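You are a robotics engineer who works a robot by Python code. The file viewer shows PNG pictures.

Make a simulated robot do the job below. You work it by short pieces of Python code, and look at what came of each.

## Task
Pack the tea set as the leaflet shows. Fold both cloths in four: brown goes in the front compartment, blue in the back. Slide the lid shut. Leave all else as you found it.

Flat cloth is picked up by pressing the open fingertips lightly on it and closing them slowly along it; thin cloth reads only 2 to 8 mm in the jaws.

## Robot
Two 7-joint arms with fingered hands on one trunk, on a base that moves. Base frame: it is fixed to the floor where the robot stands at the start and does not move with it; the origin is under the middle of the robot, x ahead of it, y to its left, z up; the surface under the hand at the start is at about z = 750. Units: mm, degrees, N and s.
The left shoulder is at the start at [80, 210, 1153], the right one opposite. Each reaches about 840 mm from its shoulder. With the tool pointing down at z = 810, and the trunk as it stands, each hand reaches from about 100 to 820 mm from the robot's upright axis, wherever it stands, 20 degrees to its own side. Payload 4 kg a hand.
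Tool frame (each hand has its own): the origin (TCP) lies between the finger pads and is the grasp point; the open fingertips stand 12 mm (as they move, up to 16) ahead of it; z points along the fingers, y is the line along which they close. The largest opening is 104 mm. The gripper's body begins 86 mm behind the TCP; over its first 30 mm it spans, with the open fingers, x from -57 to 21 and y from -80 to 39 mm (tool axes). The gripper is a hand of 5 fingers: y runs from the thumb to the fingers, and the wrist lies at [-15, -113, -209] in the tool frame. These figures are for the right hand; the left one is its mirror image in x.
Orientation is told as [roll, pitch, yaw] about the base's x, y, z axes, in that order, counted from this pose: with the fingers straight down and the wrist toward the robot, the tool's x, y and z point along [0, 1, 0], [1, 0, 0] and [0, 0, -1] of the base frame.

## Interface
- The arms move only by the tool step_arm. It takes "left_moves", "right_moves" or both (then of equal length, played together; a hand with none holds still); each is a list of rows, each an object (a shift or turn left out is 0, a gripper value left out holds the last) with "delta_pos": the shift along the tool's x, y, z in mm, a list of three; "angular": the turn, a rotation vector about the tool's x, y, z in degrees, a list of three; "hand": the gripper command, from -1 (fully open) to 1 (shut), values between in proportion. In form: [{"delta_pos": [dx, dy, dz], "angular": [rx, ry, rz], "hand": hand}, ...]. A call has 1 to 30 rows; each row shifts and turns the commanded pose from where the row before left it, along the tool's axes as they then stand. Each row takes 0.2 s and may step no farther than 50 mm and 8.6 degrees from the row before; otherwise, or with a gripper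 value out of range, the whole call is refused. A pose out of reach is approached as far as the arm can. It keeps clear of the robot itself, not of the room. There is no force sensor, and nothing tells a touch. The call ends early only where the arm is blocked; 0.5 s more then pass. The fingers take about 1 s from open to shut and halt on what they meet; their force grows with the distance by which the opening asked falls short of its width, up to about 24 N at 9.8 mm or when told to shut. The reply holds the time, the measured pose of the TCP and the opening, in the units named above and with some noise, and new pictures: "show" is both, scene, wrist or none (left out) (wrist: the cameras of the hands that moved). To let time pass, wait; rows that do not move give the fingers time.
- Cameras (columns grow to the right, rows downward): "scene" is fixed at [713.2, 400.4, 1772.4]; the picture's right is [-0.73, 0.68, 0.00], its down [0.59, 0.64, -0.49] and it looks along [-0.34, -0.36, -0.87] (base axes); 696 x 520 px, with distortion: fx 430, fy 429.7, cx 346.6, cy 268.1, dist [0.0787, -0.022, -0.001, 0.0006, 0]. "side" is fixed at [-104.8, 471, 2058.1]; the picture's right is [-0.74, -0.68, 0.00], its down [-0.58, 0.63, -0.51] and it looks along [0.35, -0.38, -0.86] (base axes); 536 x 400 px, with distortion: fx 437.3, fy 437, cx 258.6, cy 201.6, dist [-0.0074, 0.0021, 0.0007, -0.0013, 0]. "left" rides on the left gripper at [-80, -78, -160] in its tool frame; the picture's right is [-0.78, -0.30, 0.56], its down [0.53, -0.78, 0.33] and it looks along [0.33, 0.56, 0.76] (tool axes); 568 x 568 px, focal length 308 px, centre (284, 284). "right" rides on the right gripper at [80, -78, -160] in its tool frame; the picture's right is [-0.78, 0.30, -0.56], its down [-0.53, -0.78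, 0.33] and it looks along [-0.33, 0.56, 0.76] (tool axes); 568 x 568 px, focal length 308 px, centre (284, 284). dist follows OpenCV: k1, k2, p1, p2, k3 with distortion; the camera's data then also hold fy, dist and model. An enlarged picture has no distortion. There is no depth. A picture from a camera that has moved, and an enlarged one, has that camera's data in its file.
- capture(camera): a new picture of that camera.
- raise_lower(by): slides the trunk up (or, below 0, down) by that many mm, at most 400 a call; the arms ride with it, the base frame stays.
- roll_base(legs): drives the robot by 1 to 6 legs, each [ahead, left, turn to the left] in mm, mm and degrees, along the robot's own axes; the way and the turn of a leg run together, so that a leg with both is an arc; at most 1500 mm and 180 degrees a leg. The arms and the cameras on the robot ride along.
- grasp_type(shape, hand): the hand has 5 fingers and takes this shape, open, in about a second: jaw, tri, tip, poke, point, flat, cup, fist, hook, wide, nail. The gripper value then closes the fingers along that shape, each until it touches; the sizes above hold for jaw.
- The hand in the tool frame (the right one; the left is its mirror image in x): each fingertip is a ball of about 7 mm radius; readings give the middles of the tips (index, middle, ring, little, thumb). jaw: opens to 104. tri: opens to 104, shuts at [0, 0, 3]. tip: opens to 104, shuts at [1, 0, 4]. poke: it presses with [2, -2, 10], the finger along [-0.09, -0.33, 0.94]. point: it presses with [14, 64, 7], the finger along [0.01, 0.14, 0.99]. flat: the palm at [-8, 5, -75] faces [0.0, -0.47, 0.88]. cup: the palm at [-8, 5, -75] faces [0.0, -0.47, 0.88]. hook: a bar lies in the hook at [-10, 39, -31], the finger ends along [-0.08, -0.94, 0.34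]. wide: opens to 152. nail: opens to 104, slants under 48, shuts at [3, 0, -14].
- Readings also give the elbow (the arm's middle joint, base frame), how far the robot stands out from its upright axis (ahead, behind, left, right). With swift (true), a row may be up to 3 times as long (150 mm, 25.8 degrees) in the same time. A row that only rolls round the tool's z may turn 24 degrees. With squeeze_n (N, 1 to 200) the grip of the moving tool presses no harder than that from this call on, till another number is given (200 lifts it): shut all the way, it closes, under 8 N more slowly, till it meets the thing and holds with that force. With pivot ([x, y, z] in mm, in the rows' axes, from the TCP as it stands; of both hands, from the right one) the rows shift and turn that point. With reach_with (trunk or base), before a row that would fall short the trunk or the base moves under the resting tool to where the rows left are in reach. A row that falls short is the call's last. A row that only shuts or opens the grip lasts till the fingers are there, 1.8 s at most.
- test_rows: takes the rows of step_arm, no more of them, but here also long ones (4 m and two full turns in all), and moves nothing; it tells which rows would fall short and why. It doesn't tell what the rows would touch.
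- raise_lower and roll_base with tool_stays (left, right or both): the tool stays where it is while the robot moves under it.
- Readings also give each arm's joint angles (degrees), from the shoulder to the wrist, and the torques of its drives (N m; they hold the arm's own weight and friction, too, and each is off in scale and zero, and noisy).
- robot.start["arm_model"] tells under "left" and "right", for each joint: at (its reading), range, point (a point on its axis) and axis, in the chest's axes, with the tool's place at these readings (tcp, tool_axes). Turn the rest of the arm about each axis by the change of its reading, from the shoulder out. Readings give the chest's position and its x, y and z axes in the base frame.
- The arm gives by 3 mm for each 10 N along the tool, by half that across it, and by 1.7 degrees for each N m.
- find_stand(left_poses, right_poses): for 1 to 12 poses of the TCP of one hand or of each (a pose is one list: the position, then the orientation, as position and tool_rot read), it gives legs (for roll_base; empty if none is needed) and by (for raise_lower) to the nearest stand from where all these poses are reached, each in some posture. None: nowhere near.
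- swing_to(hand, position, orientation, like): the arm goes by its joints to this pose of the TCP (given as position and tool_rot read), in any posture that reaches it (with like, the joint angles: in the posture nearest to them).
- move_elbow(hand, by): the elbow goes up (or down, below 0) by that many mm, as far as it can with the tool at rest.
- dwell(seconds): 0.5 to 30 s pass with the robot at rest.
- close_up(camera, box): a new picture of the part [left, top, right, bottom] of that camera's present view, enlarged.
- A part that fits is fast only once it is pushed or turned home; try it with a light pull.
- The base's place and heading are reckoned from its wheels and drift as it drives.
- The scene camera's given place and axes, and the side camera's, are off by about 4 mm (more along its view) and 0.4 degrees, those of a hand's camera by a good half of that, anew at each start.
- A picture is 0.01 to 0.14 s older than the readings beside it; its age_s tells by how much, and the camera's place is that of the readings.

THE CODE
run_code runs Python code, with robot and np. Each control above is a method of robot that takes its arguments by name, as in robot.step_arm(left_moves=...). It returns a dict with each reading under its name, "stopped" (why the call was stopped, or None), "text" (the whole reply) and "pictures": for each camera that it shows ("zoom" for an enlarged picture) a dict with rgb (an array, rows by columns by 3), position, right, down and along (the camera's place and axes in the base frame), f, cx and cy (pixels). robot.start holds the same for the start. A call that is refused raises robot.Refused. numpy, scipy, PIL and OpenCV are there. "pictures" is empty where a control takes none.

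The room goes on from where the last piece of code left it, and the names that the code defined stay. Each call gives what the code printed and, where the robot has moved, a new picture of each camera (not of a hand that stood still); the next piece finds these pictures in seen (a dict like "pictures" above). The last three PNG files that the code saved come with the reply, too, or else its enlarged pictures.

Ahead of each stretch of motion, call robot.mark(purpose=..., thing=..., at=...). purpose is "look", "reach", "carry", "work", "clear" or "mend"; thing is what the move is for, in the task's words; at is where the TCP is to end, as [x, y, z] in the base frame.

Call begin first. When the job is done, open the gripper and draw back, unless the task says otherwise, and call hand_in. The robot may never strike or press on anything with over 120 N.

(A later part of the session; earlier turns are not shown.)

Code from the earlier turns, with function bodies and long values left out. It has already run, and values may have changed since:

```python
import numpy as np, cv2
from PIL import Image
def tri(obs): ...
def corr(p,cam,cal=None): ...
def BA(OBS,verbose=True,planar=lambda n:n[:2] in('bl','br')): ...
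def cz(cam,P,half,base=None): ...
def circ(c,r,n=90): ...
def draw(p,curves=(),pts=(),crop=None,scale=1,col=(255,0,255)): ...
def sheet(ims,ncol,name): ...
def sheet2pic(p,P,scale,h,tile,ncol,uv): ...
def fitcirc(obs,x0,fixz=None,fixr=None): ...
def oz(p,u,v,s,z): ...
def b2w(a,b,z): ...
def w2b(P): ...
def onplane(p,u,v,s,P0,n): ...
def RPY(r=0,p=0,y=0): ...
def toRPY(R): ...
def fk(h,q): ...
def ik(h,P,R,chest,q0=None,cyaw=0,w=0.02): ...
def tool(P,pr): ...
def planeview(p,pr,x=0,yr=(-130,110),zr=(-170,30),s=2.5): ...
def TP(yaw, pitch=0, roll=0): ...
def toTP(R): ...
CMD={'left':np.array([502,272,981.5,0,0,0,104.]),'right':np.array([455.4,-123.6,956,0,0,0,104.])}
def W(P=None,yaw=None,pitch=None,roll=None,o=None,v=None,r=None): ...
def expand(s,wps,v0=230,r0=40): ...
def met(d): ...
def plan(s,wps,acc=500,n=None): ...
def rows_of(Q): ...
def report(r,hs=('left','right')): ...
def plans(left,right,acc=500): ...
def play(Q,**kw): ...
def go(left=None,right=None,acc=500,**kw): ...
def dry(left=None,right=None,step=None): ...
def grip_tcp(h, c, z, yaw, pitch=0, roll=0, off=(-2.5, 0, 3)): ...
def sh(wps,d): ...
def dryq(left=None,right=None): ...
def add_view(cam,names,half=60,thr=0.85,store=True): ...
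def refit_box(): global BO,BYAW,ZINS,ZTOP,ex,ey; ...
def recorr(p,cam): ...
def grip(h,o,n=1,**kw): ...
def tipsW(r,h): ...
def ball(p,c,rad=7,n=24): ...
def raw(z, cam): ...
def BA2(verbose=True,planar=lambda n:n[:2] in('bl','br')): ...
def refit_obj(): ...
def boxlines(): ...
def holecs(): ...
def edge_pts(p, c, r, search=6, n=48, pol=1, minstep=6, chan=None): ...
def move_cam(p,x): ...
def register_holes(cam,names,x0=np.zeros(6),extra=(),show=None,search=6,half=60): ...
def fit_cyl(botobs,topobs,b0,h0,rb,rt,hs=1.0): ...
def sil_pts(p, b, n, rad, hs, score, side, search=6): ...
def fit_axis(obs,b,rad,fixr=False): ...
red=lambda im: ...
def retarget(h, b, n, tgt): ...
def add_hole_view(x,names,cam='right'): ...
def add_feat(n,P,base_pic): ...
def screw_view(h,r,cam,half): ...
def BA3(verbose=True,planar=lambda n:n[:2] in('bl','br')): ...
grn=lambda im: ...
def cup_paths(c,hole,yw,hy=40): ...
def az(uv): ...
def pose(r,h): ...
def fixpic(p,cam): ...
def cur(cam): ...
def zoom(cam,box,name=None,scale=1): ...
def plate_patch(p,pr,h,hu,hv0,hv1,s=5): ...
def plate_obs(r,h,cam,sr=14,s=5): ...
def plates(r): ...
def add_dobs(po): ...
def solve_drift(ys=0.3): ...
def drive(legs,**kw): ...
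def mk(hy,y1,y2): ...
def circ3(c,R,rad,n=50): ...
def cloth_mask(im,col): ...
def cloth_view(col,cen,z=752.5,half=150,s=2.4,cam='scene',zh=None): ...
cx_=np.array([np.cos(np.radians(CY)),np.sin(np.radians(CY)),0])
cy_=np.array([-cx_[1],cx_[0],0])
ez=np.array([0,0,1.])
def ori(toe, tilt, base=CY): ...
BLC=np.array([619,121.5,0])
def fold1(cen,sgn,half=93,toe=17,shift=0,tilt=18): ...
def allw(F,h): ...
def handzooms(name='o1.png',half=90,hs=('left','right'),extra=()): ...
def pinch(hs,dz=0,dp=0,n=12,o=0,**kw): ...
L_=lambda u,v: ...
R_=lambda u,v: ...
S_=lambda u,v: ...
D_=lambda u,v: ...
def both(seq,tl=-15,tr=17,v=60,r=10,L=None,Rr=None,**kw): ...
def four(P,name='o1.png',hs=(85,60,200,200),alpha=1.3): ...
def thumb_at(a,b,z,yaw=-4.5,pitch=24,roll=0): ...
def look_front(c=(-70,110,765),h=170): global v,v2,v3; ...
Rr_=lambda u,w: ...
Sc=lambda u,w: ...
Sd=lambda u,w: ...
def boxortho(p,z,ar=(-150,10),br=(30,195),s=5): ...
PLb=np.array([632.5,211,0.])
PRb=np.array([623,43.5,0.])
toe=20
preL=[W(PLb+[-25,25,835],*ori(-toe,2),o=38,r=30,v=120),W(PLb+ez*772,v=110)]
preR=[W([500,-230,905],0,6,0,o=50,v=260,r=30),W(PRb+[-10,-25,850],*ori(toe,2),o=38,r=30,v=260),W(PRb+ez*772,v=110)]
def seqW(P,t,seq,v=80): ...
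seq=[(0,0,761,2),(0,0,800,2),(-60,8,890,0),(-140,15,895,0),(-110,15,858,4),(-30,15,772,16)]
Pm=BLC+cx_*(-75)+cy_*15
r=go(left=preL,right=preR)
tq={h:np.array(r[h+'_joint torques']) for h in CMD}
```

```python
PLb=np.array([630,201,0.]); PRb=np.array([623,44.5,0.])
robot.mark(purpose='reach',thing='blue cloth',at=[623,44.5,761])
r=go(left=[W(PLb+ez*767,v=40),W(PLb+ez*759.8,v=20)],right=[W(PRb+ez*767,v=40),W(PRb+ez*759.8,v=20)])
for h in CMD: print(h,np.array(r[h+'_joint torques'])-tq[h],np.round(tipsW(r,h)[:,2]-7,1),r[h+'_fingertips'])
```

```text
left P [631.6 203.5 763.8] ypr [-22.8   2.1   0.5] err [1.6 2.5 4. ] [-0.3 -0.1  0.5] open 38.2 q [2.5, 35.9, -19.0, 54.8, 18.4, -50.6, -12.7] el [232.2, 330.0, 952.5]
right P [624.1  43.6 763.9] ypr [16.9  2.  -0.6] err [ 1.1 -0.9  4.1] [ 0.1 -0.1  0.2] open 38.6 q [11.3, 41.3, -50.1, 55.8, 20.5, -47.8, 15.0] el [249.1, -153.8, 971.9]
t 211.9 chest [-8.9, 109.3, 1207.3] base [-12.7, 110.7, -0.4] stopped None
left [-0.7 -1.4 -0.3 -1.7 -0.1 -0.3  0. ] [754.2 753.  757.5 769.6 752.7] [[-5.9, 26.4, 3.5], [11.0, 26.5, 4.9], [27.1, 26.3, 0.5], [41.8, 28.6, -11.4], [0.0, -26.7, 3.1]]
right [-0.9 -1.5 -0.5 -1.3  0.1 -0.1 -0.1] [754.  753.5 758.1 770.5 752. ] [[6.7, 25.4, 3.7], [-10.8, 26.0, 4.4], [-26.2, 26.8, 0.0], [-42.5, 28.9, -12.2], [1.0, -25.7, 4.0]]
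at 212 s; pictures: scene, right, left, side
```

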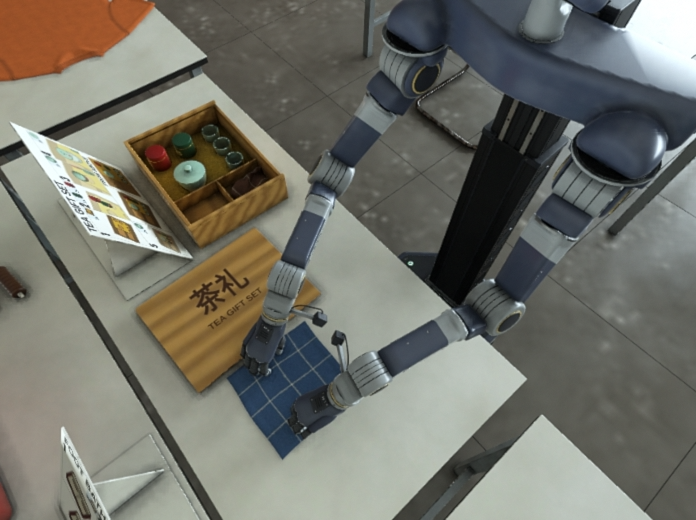

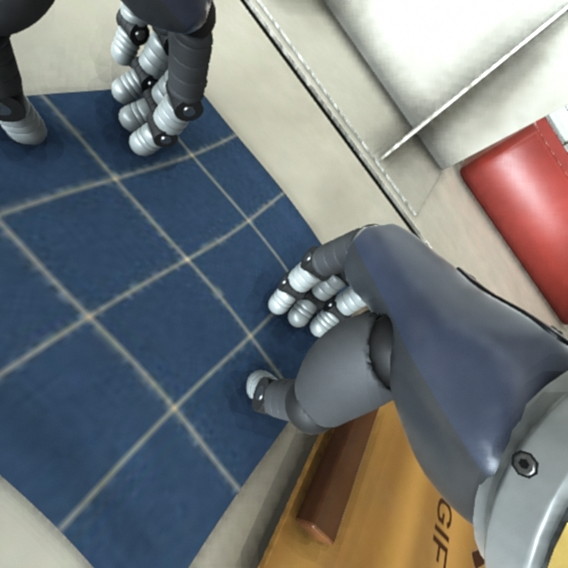

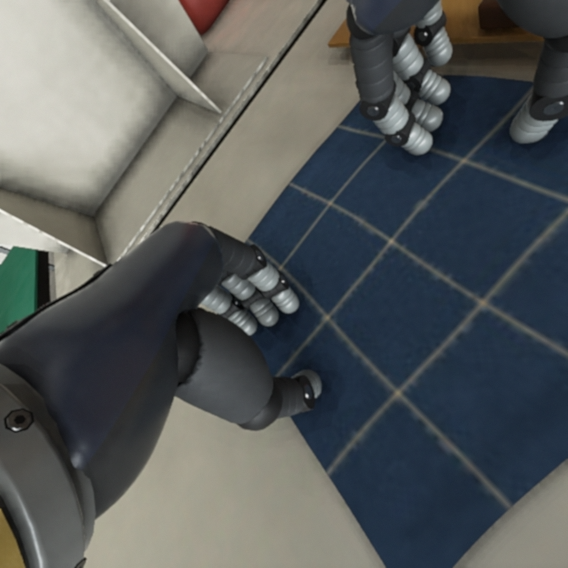

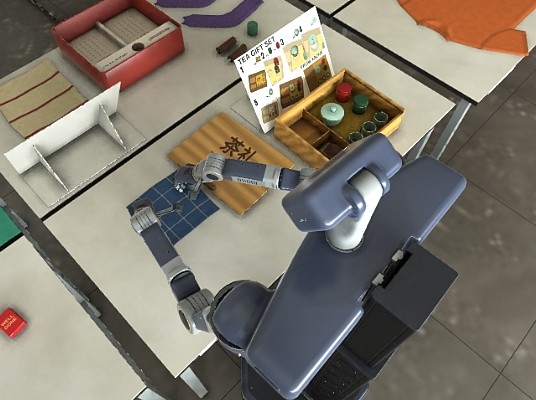

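```python
robot.mark(purpose='work',thing='blue cloth (pinch the middle line)',at=[623,44.5,761])
r=pinch(['left','right'],dz=0,dp=-1.5,n=12,o=0,squeeze_n=7)
vs={'left':cz('left',PLb+ez*757,90),'right':cz('right',PRb+ez*757,90),'scene':cz('scene',np.r_[BLC[:2],755],80)}
sheet([cv2.convertScaleAbs(v['rgb'],alpha=1.4) for v in vs.values()],3,'o1.png')
```

```text
left P [630.2 202.2 760.8] ypr [-23.1   0.6   0.7] err [0.2 1.2 1. ] [-0.1 -0.2  0.2] open 13.3 q [2.1, 37.0, -19.1, 53.5, 18.2, -51.7, -12.3] el [236.2, 332.6, 956.6]
right P [623.2  45.5 761.1] ypr [16.8  0.6 -0.2] err [0.2 1.  1.3] [ 0.5 -0.1  0.1] open 9.1 q [10.8, 42.1, -49.8, 54.8, 21.8, -48.8, 14.5] el [250.7, -155.4, 975.3]
t 215.8 chest [-8.1, 109.1, 1208.6] base [-12.7, 110.7, -0.4] stopped None
left [[-5.9, 10.2, 2.9], [11.6, 12.8, 3.0], [27.1, 9.2, 0.2], [43.2, 11.6, -12.0], [-0.6, -6.8, -0.2]] [ 0.2  0.1 -0.1 -0.8 -0.1 -0.2 -0.1] [750.9 751.1 754.  766.4 753.9]
right [[5.5, 10.0, 3.4], [-10.9, 11.0, 3.0], [-26.3, 8.3, -0.1], [-43.7, 10.3, -12.1], [1.2, -4.5, 0.5]] [ 0.2 -1.4 -0.5 -0.9 -0.1 -0.3 -0. ] [750.8 751.3 754.4 766.5 753.5]
at 216 s; pictures: scene, right, left, side
```

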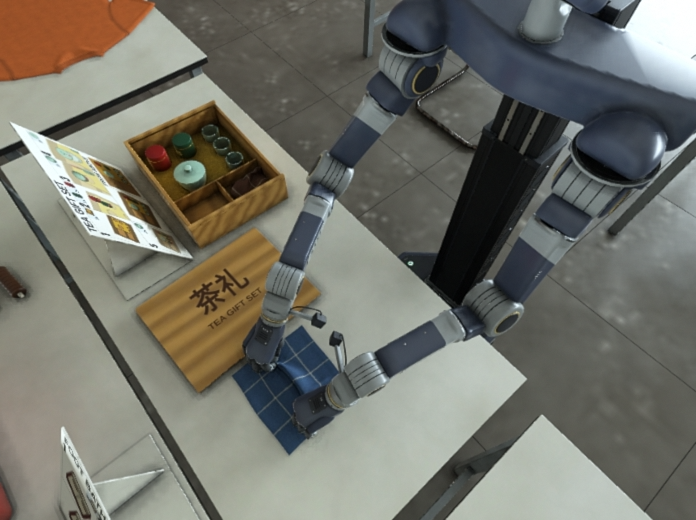

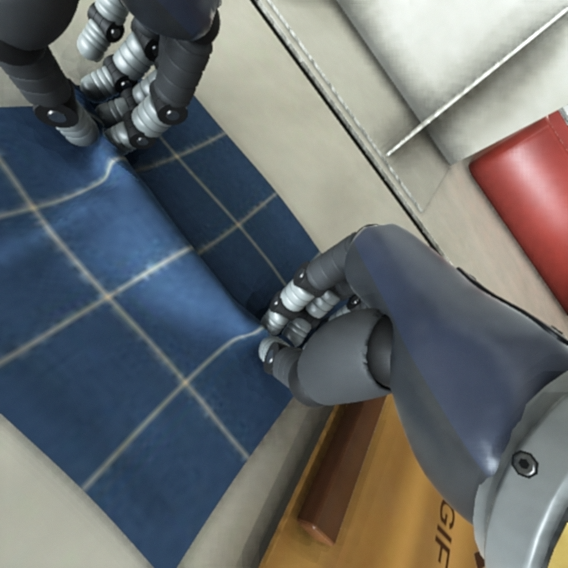

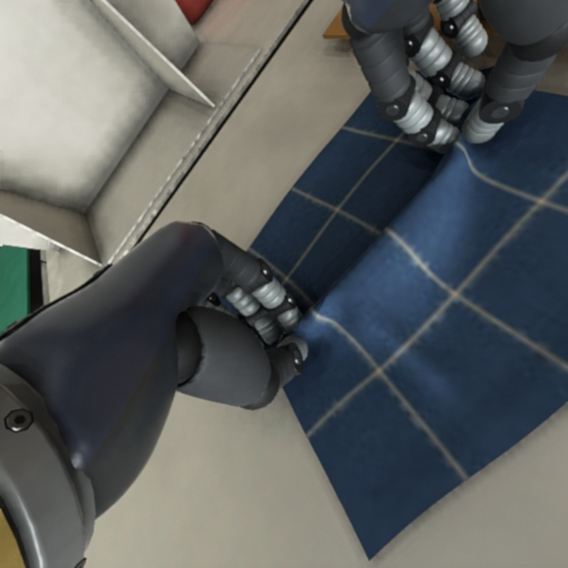

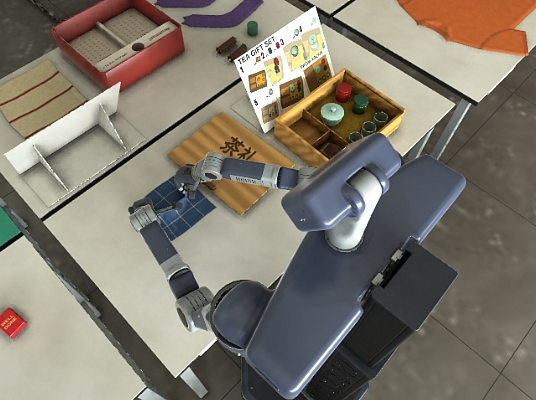

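View /workdir/runs/start0/o1.png

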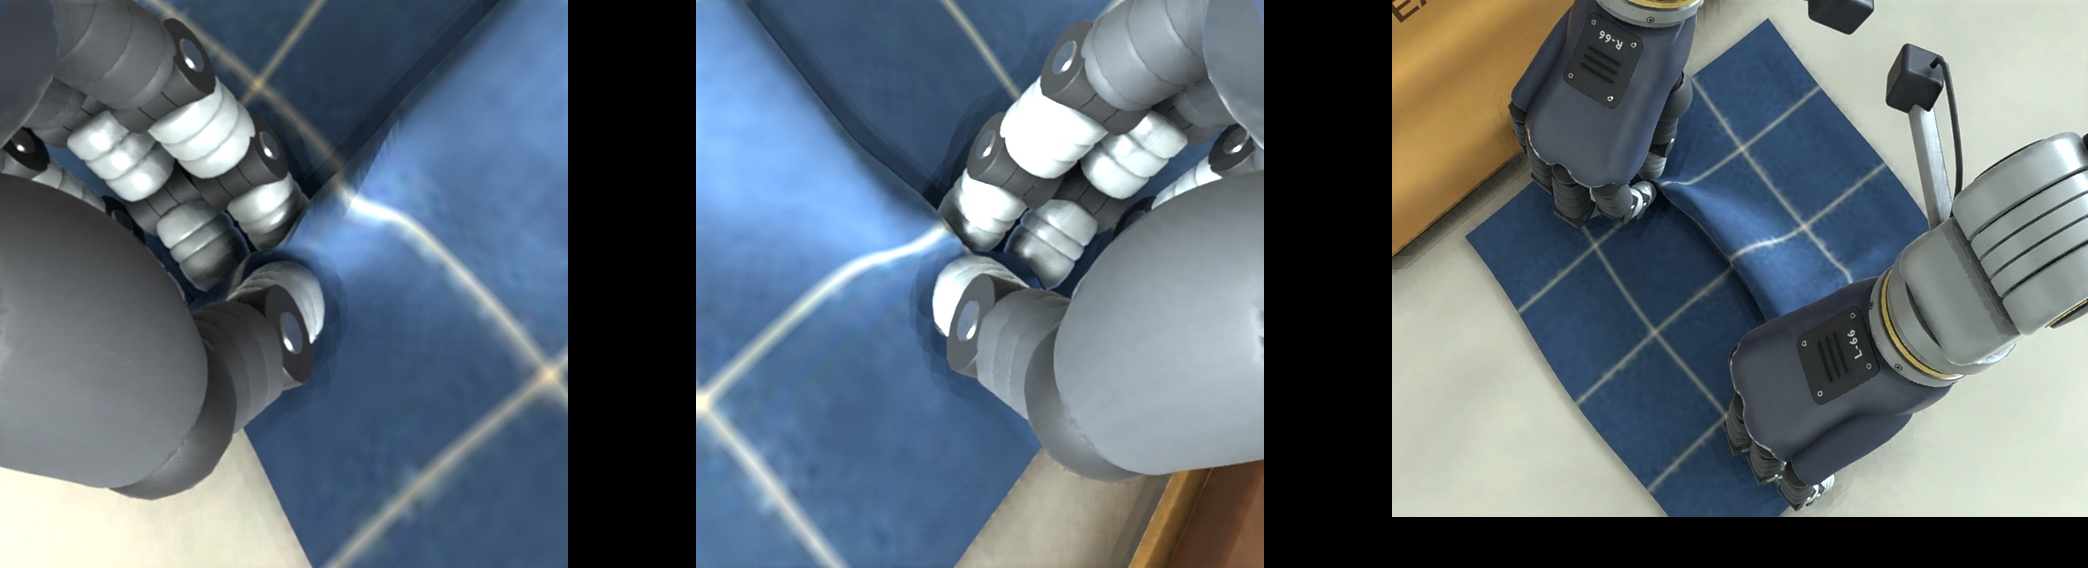

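```python
robot.mark(purpose='work',thing='blue cloth (first fold)',at=[618,45,802])
r=go(left=[W(PLb+ez*766,v=8),W(PLb+ez*802-cx_*5,v=60)],right=[W(PRb+ez*766,v=8),W(PRb+ez*802-cx_*5,v=60)])
for h in CMD: print(h,r[h+'_fingertips'])
vs=four(np.r_[BLC[:2],775],hs=(90,70,200,200))
```

```text
left P [625.8 202.6 802.9] ypr [-23.    0.6   0.7] err [0.8 1.3 0.9] [-0.1 -0.2  0.3] open 8.6 q [2.9, 37.2, -19.0, 61.6, 17.1, -59.7, -10.4] el [236.2, 335.7, 956.4]
right P [618.8  45.1 803.2] ypr [16.8  0.6 -0.2] err [0.8 0.3 1.2] [ 0.5 -0.1  0.1] open 3.5 q [13.3, 43.4, -50.8, 62.7, 22.3, -56.5, 15.9] el [252.5, -165.4, 981.0]
t 217.8 chest [-7.9, 109.1, 1208.5] base [-12.7, 110.7, -0.4] stopped None
left [[-6.3, 10.2, 3.3], [10.6, 9.7, 3.1], [27.1, 6.1, 0.7], [43.3, 8.5, -11.9], [-1.2, -4.7, 0.8]]
right [[6.6, 9.0, 4.0], [-10.8, 9.0, 3.4], [-27.4, 3.9, -0.1], [-42.7, 5.7, -11.5], [1.0, -4.6, 2.5]]
at 218 s; pictures: scene, right, left, side, o1.png
```

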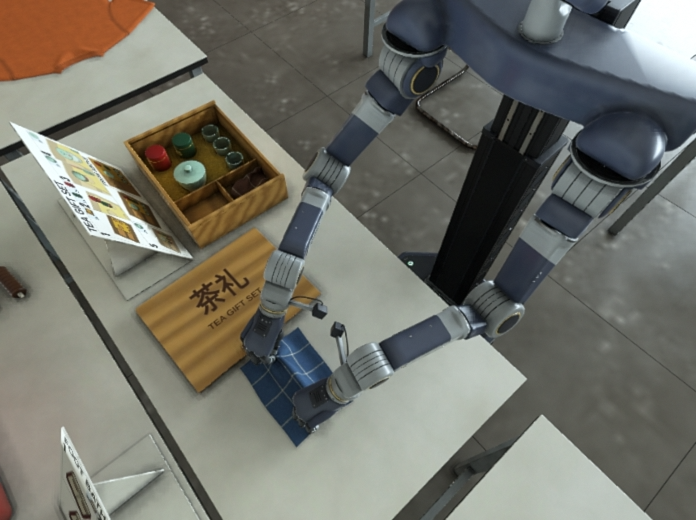

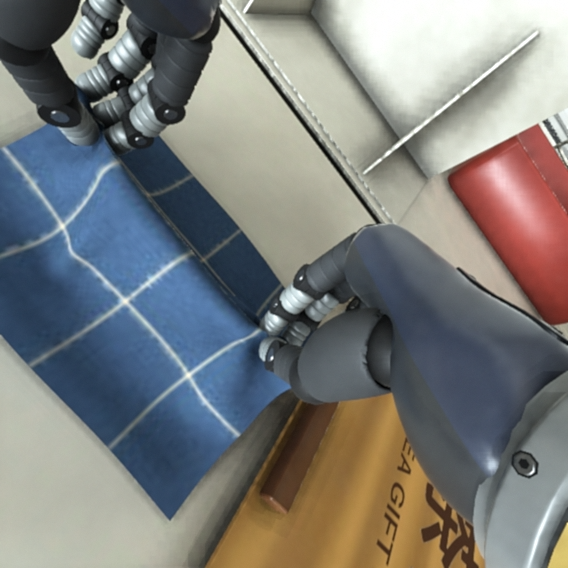

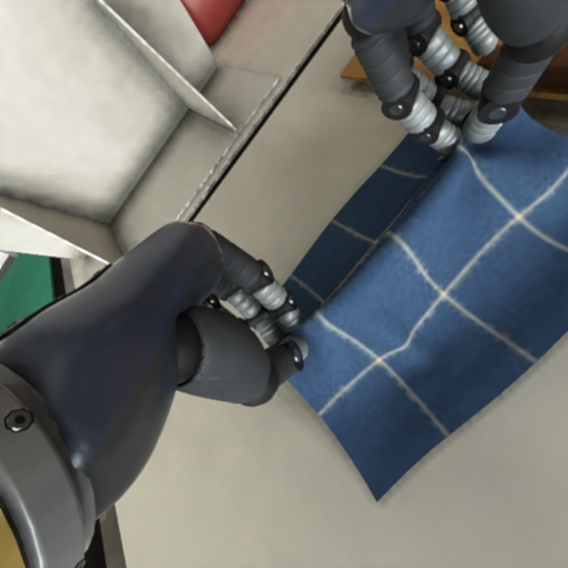

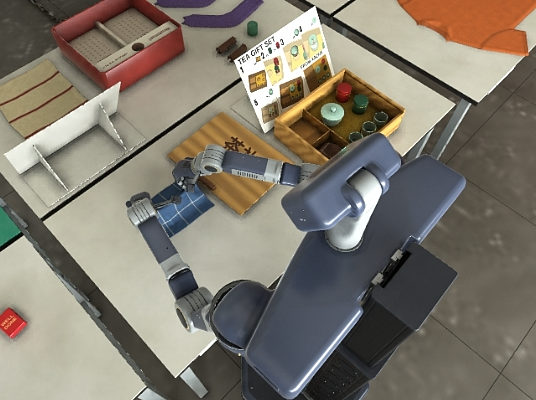

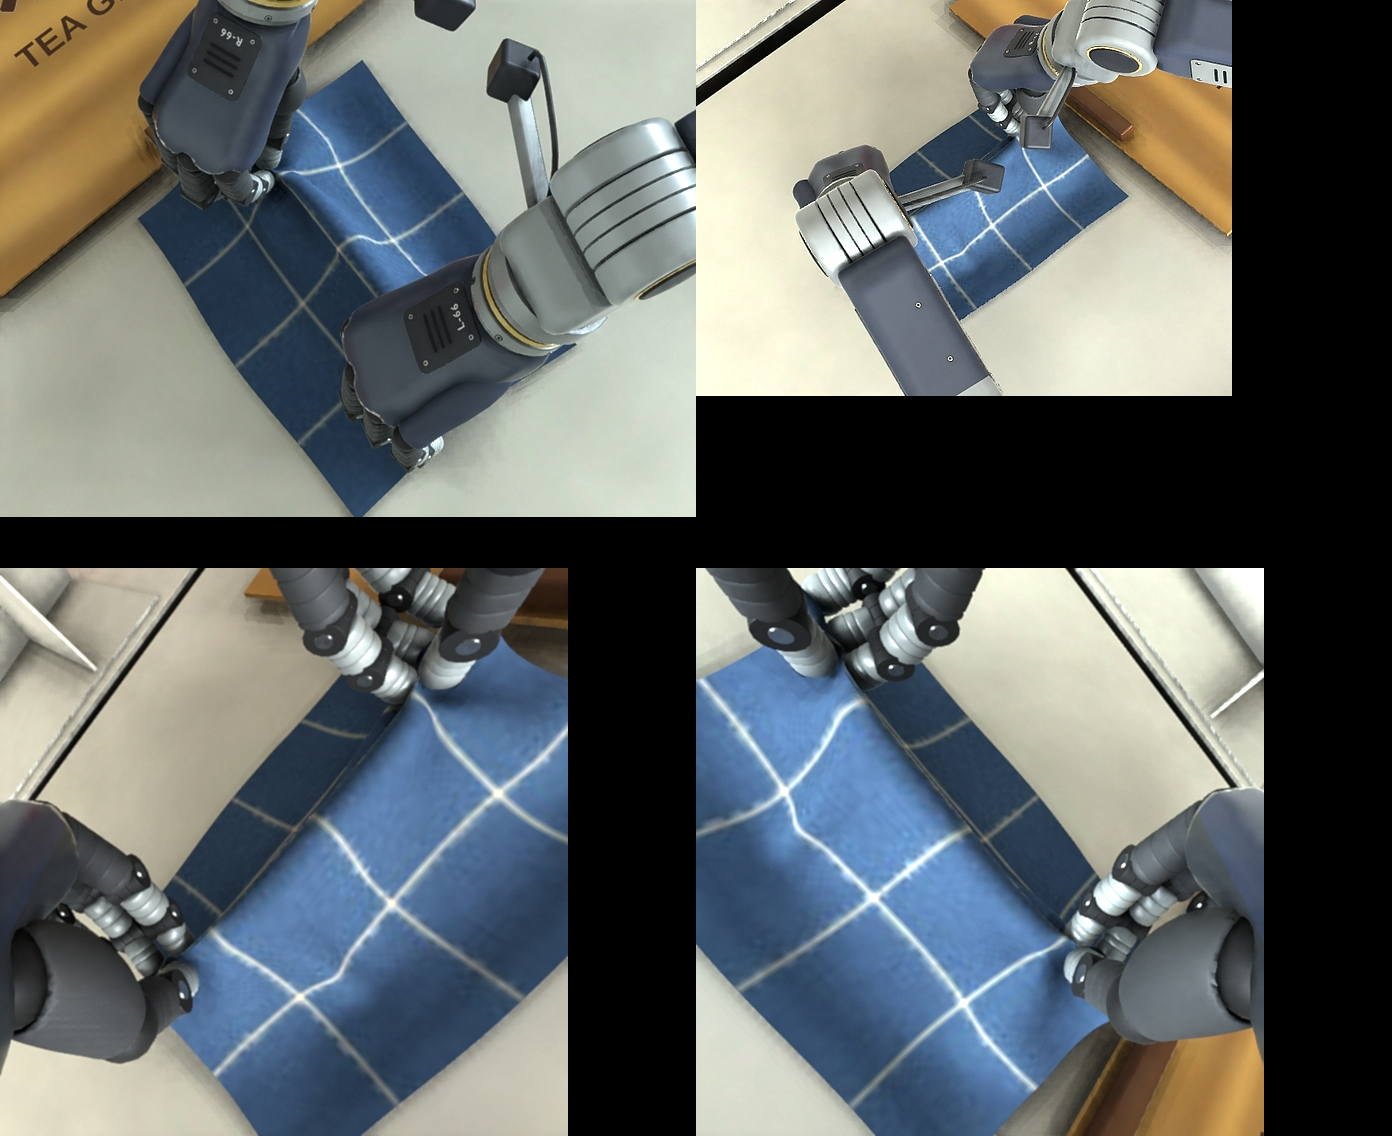

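```python
def two(seq,v=90,**kw):
    return go(left=seqW(PLb,-toe,seq,v),right=seqW(PRb,toe,seq,v),**kw)
robot.mark(purpose='work',thing='blue cloth (first fold)',at=[float(x) for x in PRb+cx_*-135+cy_*14+ez*897])
r=two([(-25,4,862,0),(-85,10,897,0),(-135,14,897,0)],v=100)
for h in CMD: print(h,r[h+'_fingertips'])
Pc=(PLb+PRb)/2+cx_*-135+cy_*14+ez*830
vs=four(Pc,hs=(90,70,230,230))
```

```text
left P [496.8 224.5 898.5] ypr [-23.   -0.1   0. ] err [0.8 1.8 1.5] [0.  0.1 0.3] open 8.6 q [8.7, 22.8, -18.7, 103.0, 14.2, -87.7, -7.7] el [168.7, 337.6, 922.0]
right P [488.   65.3 897. ] ypr [16.9  0.3  0.3] err [-1.  -0.9  0. ] [ 0.4 -0.2  0.2] open 3.5 q [20.8, 33.3, -54.9, 101.4, 14.2, -84.3, 24.5] el [204.7, -173.1, 949.2]
t 220.4 chest [-8.5, 109.1, 1208.1] base [-12.7, 110.7, -0.4] stopped None
left [[-6.3, 10.2, 3.3], [10.6, 9.7, 3.1], [27.1, 6.1, 0.7], [43.3, 8.5, -11.9], [-1.2, -4.7, 0.8]]
right [[6.6, 9.0, 4.0], [-10.8, 9.0, 3.4], [-27.4, 3.9, -0.1], [-42.7, 5.7, -11.5], [1.0, -4.6, 2.5]]
at 221 s; pictures: scene, right, left, side, o1.png
```

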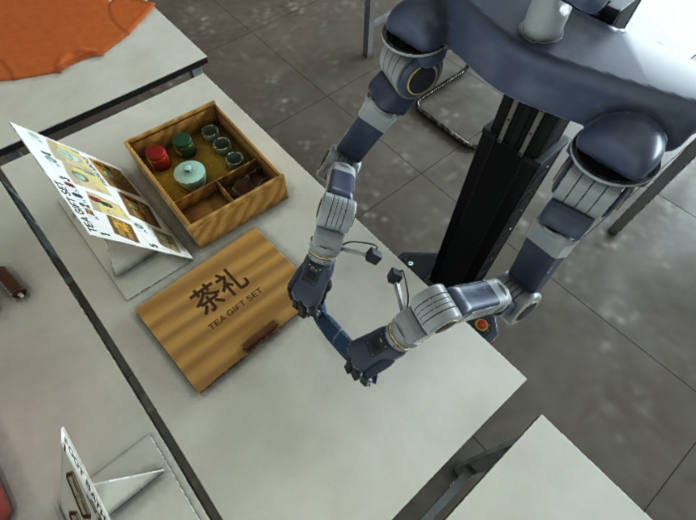

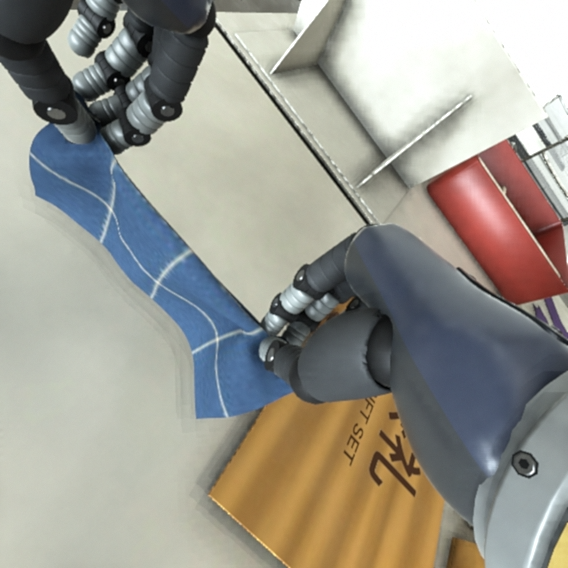

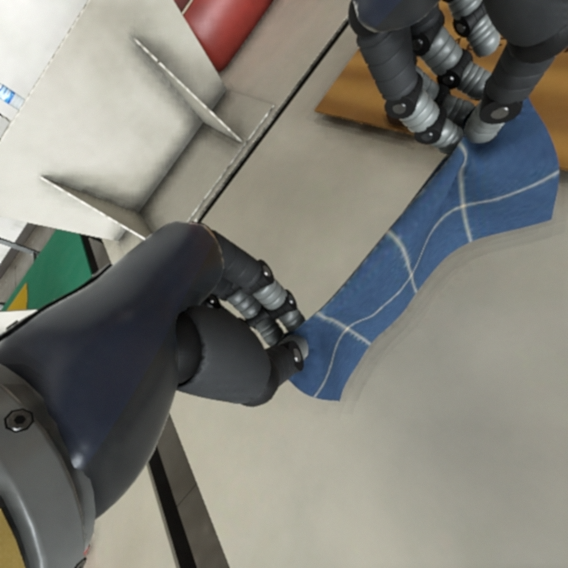

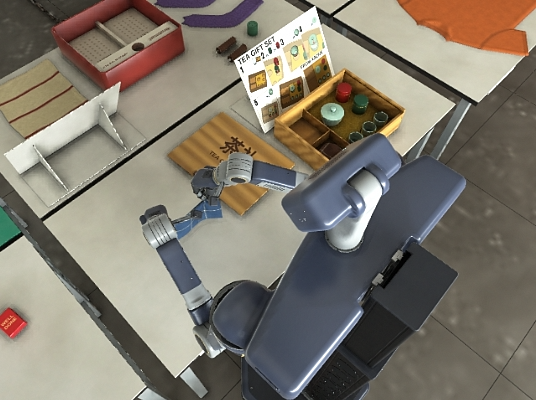

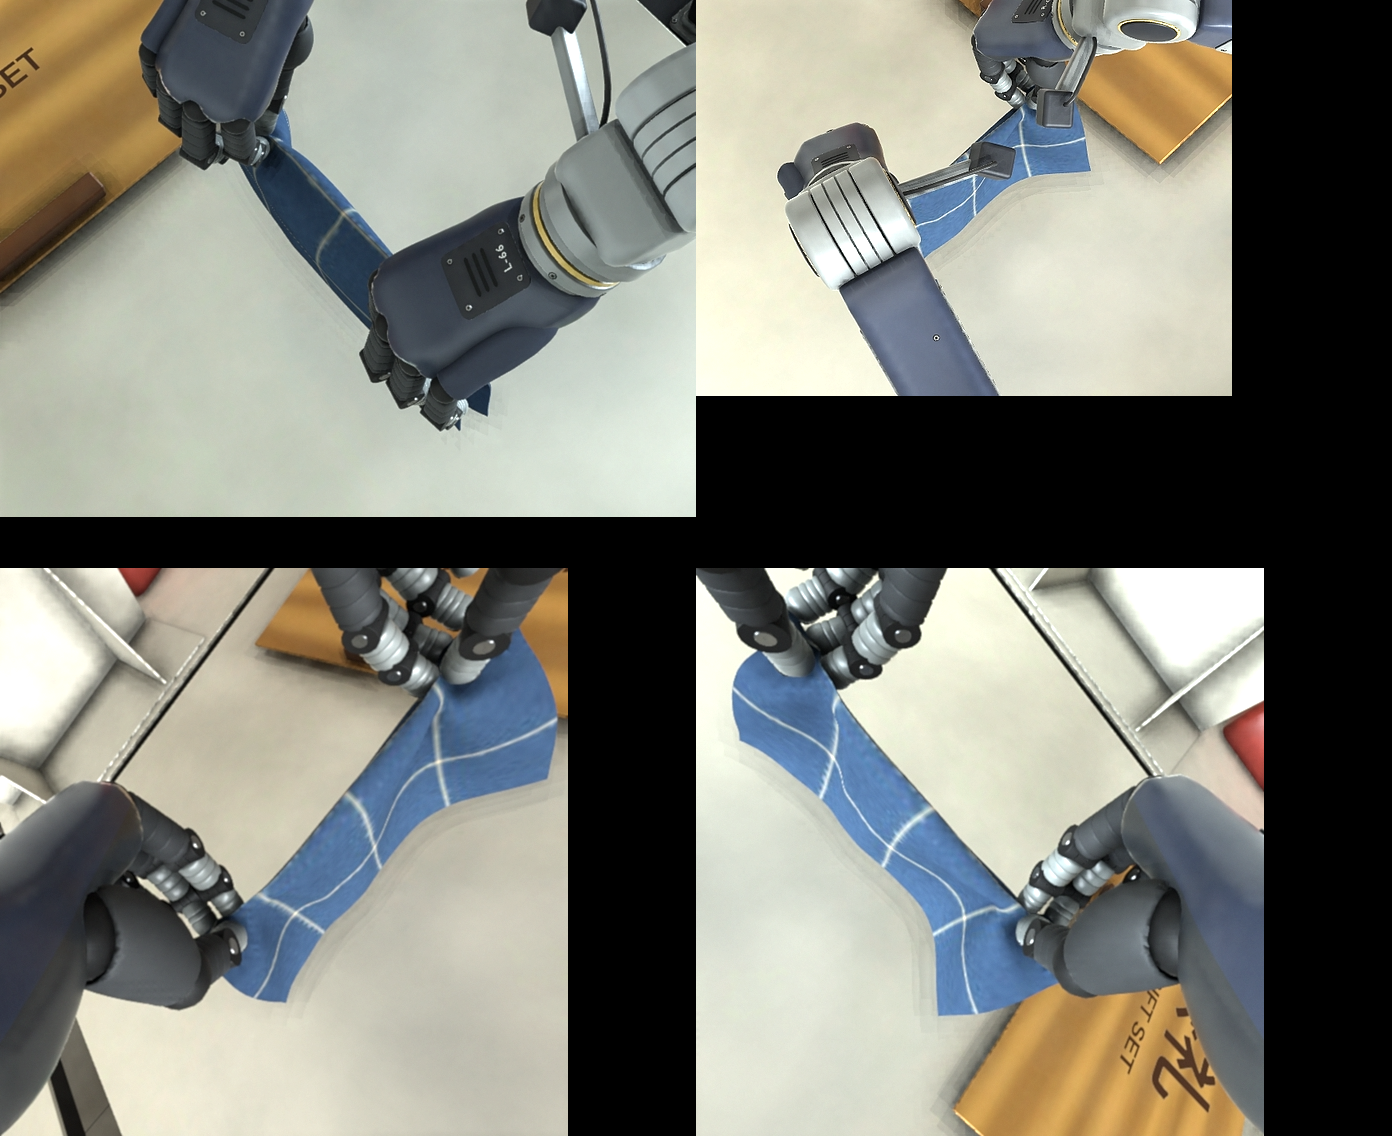

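```python
for n,obs in [('near R corner',[L_(548,779),R_(939,1015),D_(1090,171)]),('near q1',[L_(447,806),R_(934,935),D_(1028,176)]),('near mid',[L_(381,867),R_(884,866),D_(975,214)]),('near q3',[L_(323,932),R_(822,797)]),('near L corner',[L_(287,1002),R_(738,740)]),('near mid cross',[L_(374,843),R_(893,848)]),('ridge mid',[L_(350,796),R_(931,810),S_(357,207)])]:
    X,res=tri(obs); print(n,np.round(X,1),np.round(res,1))
vz=cz('scene',Pc,55); Image.fromarray(cv2.convertScaleAbs(cv2.resize(vz['rgb'],None,fx=1.5,fy=1.5,interpolation=cv2.INTER_CUBIC),alpha=1.8)).save('o2.png')
```

```text
near R corner [452.6  44.8 788.3] [1.7 2.6 1.1]
near q1 [487.7  84.8 790.5] [1.3 1.6 1.3]
near mid [495.9 142.1 791. ] [1.2 2.7 2.2]
near q3 [496.9 201.  799.3] [1.5 1.5]
near L corner [484.1 253.  802.6] [1. 1.]
near mid cross [483.3 141.4 855.2] [0.7 0.7]
ridge mid [482.1 140.3 909.2] [1.4 3.4 3.5]
at 221 s; pictures: o2.png
```

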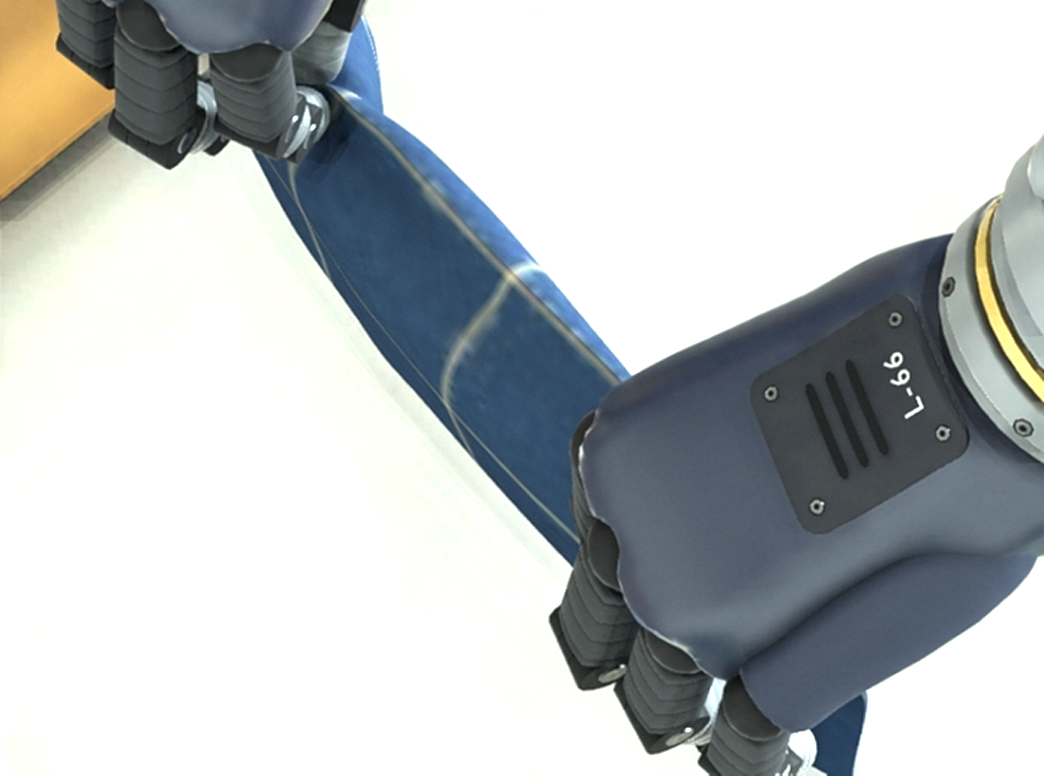

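```python
robot.mark(purpose='work',thing='blue cloth (first fold)',at=[float(x) for x in PRb+cx_*-30+cy_*14+ez*772])
r=two([(-104,14,861,3),(-102,14,846,5),(-84,14,828,8)],v=55)
Pc=(PLb+PRb)/2+cx_*-115+cy_*14+ez*770
vs=four(Pc,hs=(90,70,250,250))
```

```text
left P [546.6 221.  830.8] ypr [-23.4   7.4   2.8] err [-0.4  1.2  2.8] [0.1 0.1 0.1] open 8.6 q [8.9, 17.9, -18.9, 90.1, 13.1, -62.9, -13.5] el [141.0, 335.1, 917.3]
right P [538.4  62.3 828. ] ypr [17.2  7.7 -2.5] err [-1.5 -1.   0. ] [ 0.3 -0.1  0.3] open 3.5 q [23.0, 27.7, -58.3, 88.7, 5.5, -61.7, 22.3] el [177.3, -167.4, 937.9]
t 223.4 chest [-8.4, 109.3, 1208.7] base [-12.7, 110.7, -0.4] stopped None
at 223 s; pictures: scene, right, left, side, o1.png
```

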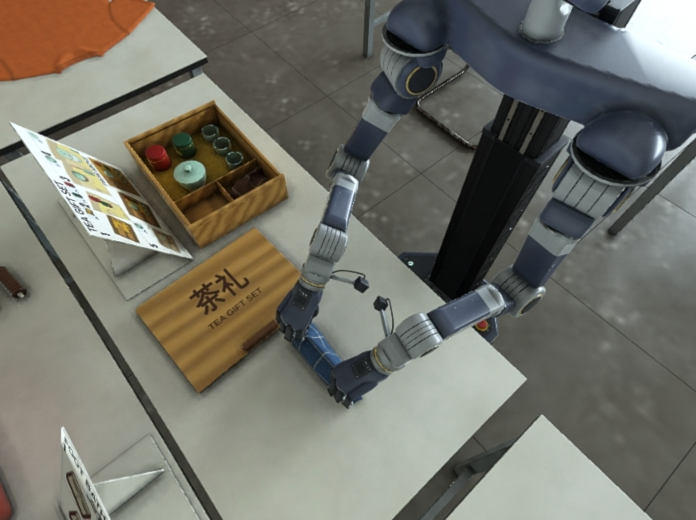

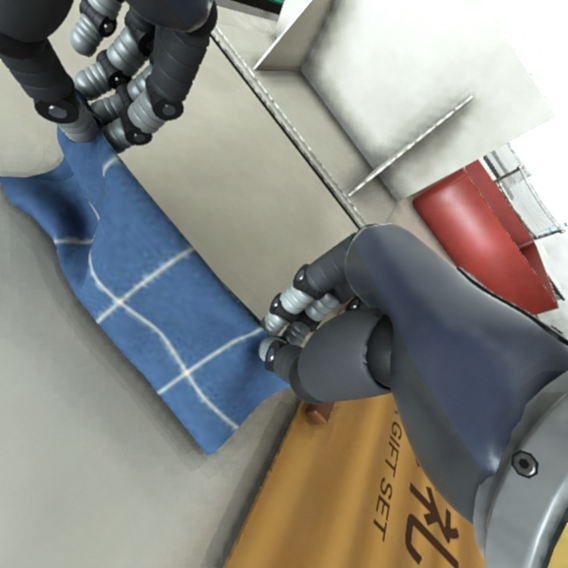

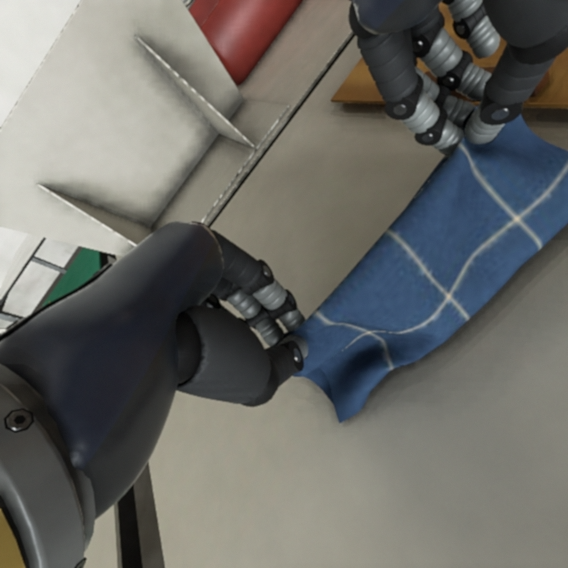

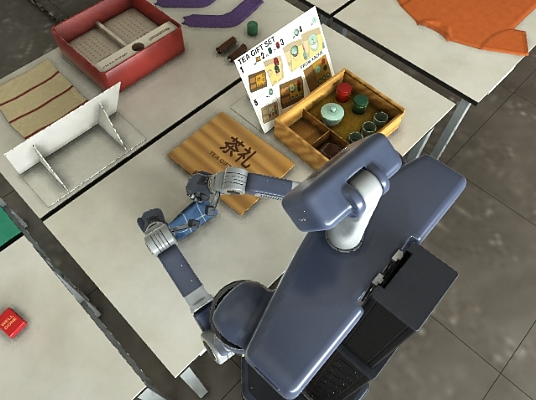

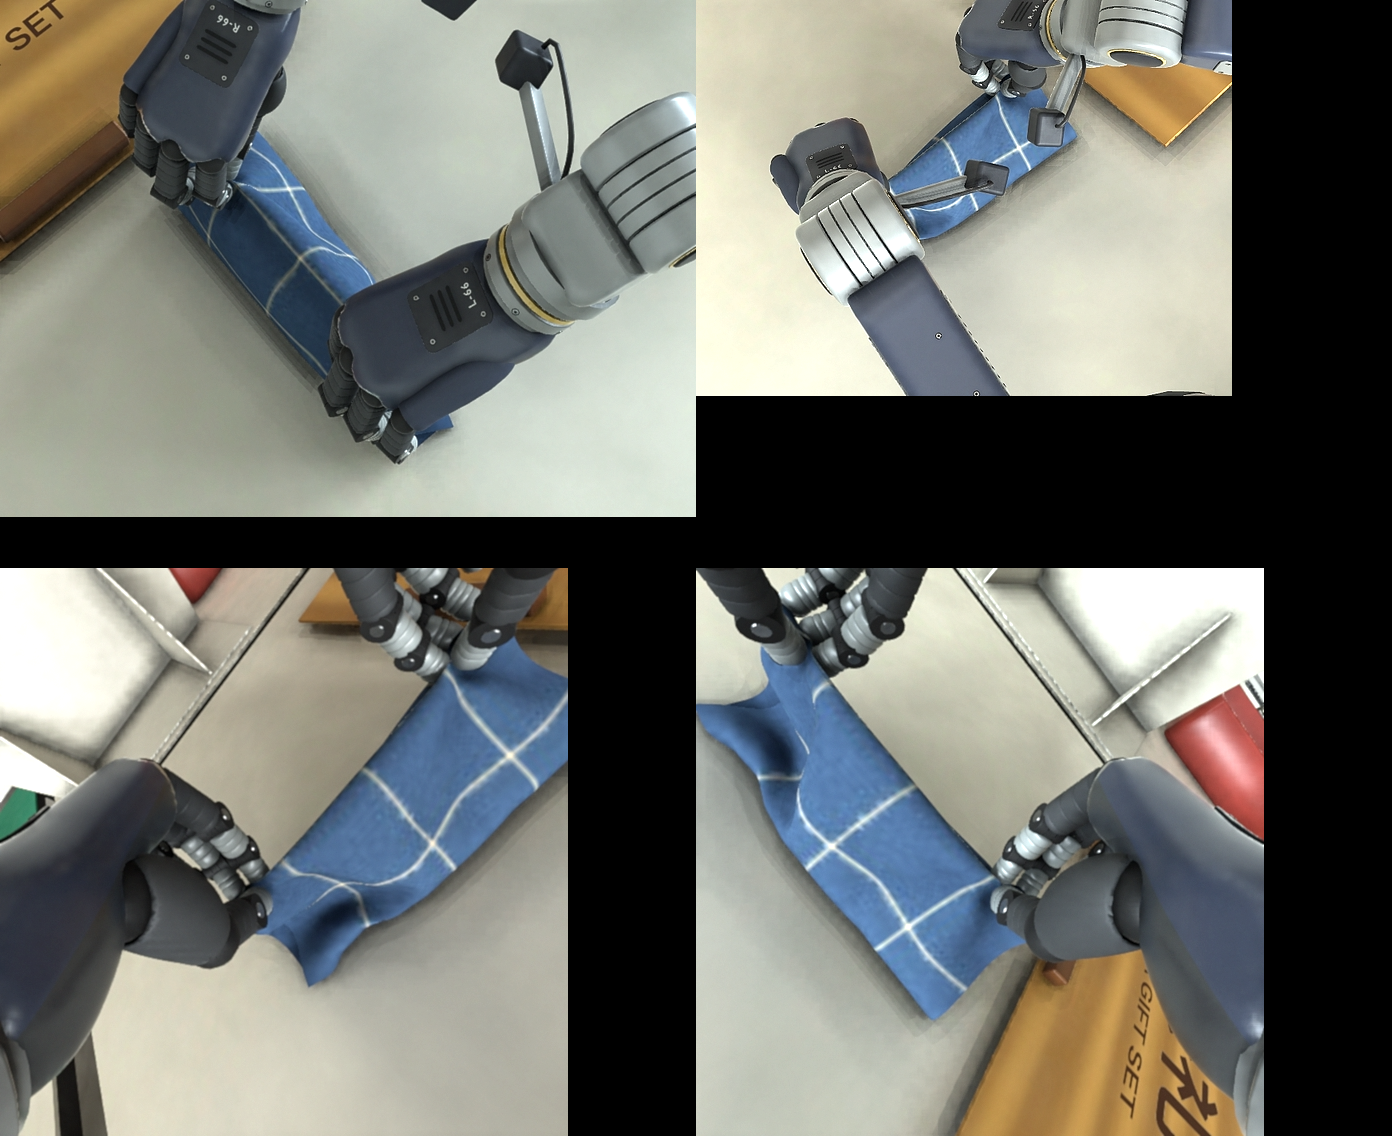

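```python
for n,obs in [('near mid cross',[L_(432,845),R_(832,847)]),('q1 cross',[L_(510,756),R_(907,927),D_(1020,147),S_(290,188)]),('mid outline',[L_(455,868),R_(806,870)]),('q1 outline',[L_(537,787),R_(877,949)]),('L corner',[L_(309,986),R_(697,706)]),('ridge mid',[L_(364,770),R_(914,787)]),('R corner',[R_(935,1019),D_(1076,138)])]:
    X,res=tri(obs); print(n,np.round(X,1),np.round(res,1))
ims=[cv2.convertScaleAbs(cv2.resize(cz(c,P,h)['rgb'],None,fx=1.5,fy=1.5,interpolation=cv2.INTER_CUBIC),alpha=1.6) for c,P,h in [('left',np.array([510,60,765.]),100),('right',np.array([515,215,765.]),100)]]
sheet(ims,2,'o2.png')
```

```text
near mid cross [508.2 142.  786.2] [0.2 0.2]
q1 cross [505.   85.1 788.2] [0.7 0.3 1.  0.6]
mid outline [499.3 142.9 766. ] [0.6 0.6]
q1 outline [494.   86.3 767.5] [0. 0.]
L corner [527.6 254.7 751.3] [0.3 0.3]
ridge mid [534.7 135.9 835.2] [0.3 0.3]
R corner [492.8  31.  751.2] [1.9 1.9]
at 223 s; pictures: o2.png
```

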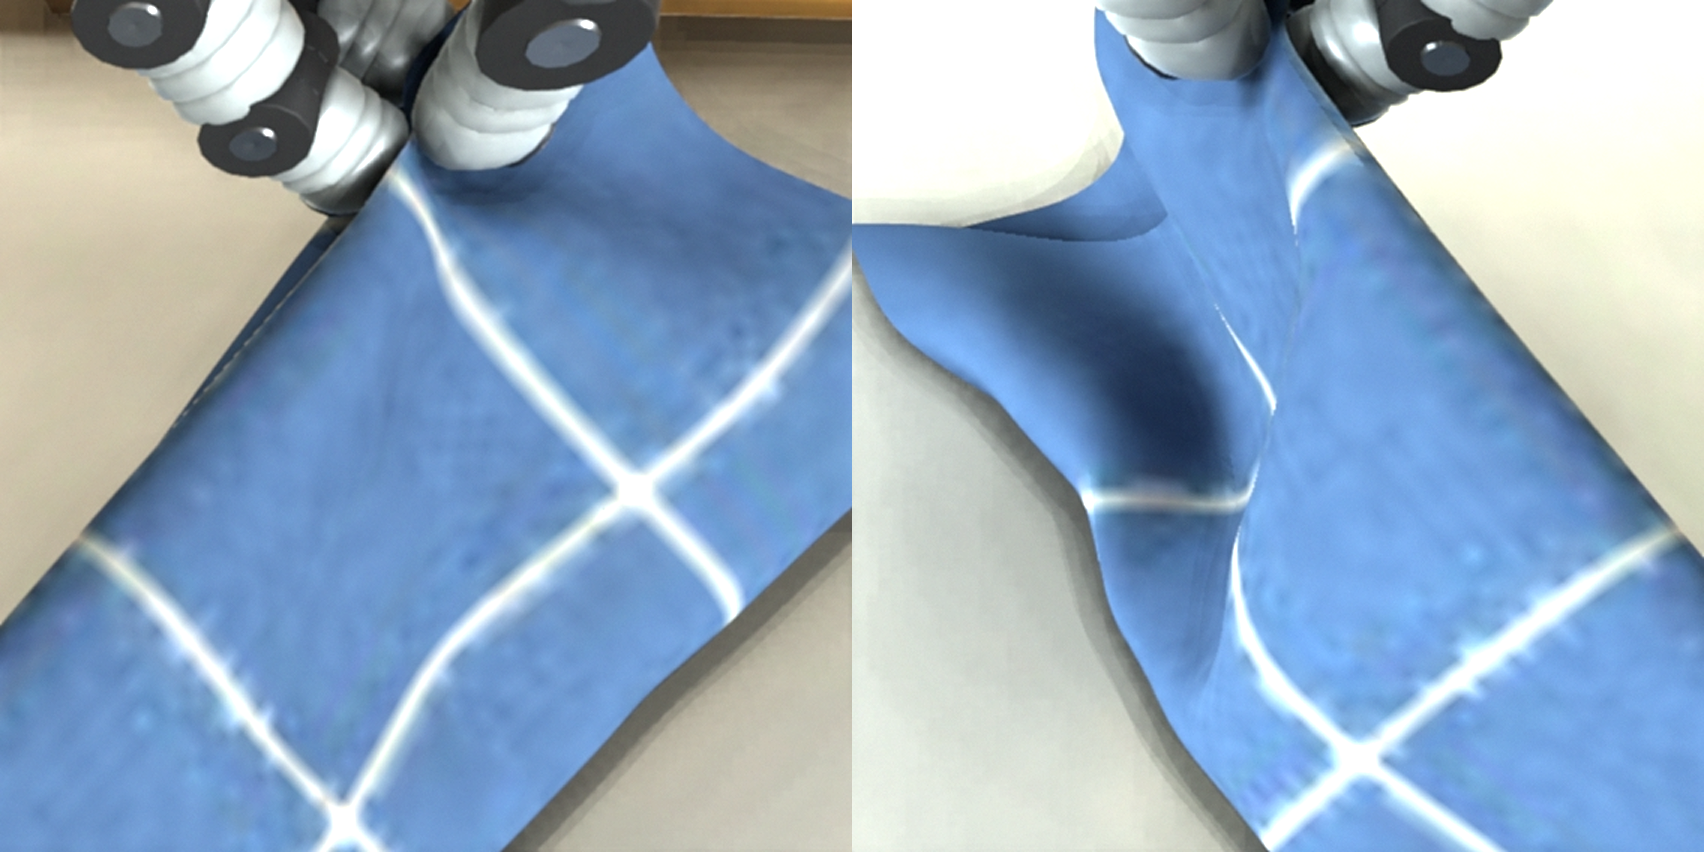

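```python
robot.mark(purpose='work',thing='blue cloth (first fold)',at=[float(x) for x in PRb+cx_*-30+cy_*14+ez*830])
r=two([(-30,14,830,10)],v=55)
Pc=(PLb+PRb)/2+cx_*-85+cy_*14+ez*770
vs=four(Pc,hs=(90,70,250,250))
```

```text
left P [599.6 217.5 830.3] ypr [-23.4   9.3   3.3] err [-1.3  0.8  0.3] [-0.1  0.1  0.1] open 8.6 q [7.1, 26.5, -18.5, 78.6, 15.2, -57.7, -13.6] el [186.1, 338.6, 929.6]
right P [593.3  59.9 832.5] ypr [17.2  9.5 -3. ] err [-0.6 -0.4  2.5] [0.5 0.  0.3] open 3.5 q [18.7, 36.3, -56.4, 77.9, 10.2, -55.9, 23.2] el [220.8, -172.8, 960.3]
t 225.1 chest [-7.9, 109.1, 1207.1] base [-12.7, 110.7, -0.4] stopped None
at 225 s; pictures: scene, right, left, side, o1.png
```

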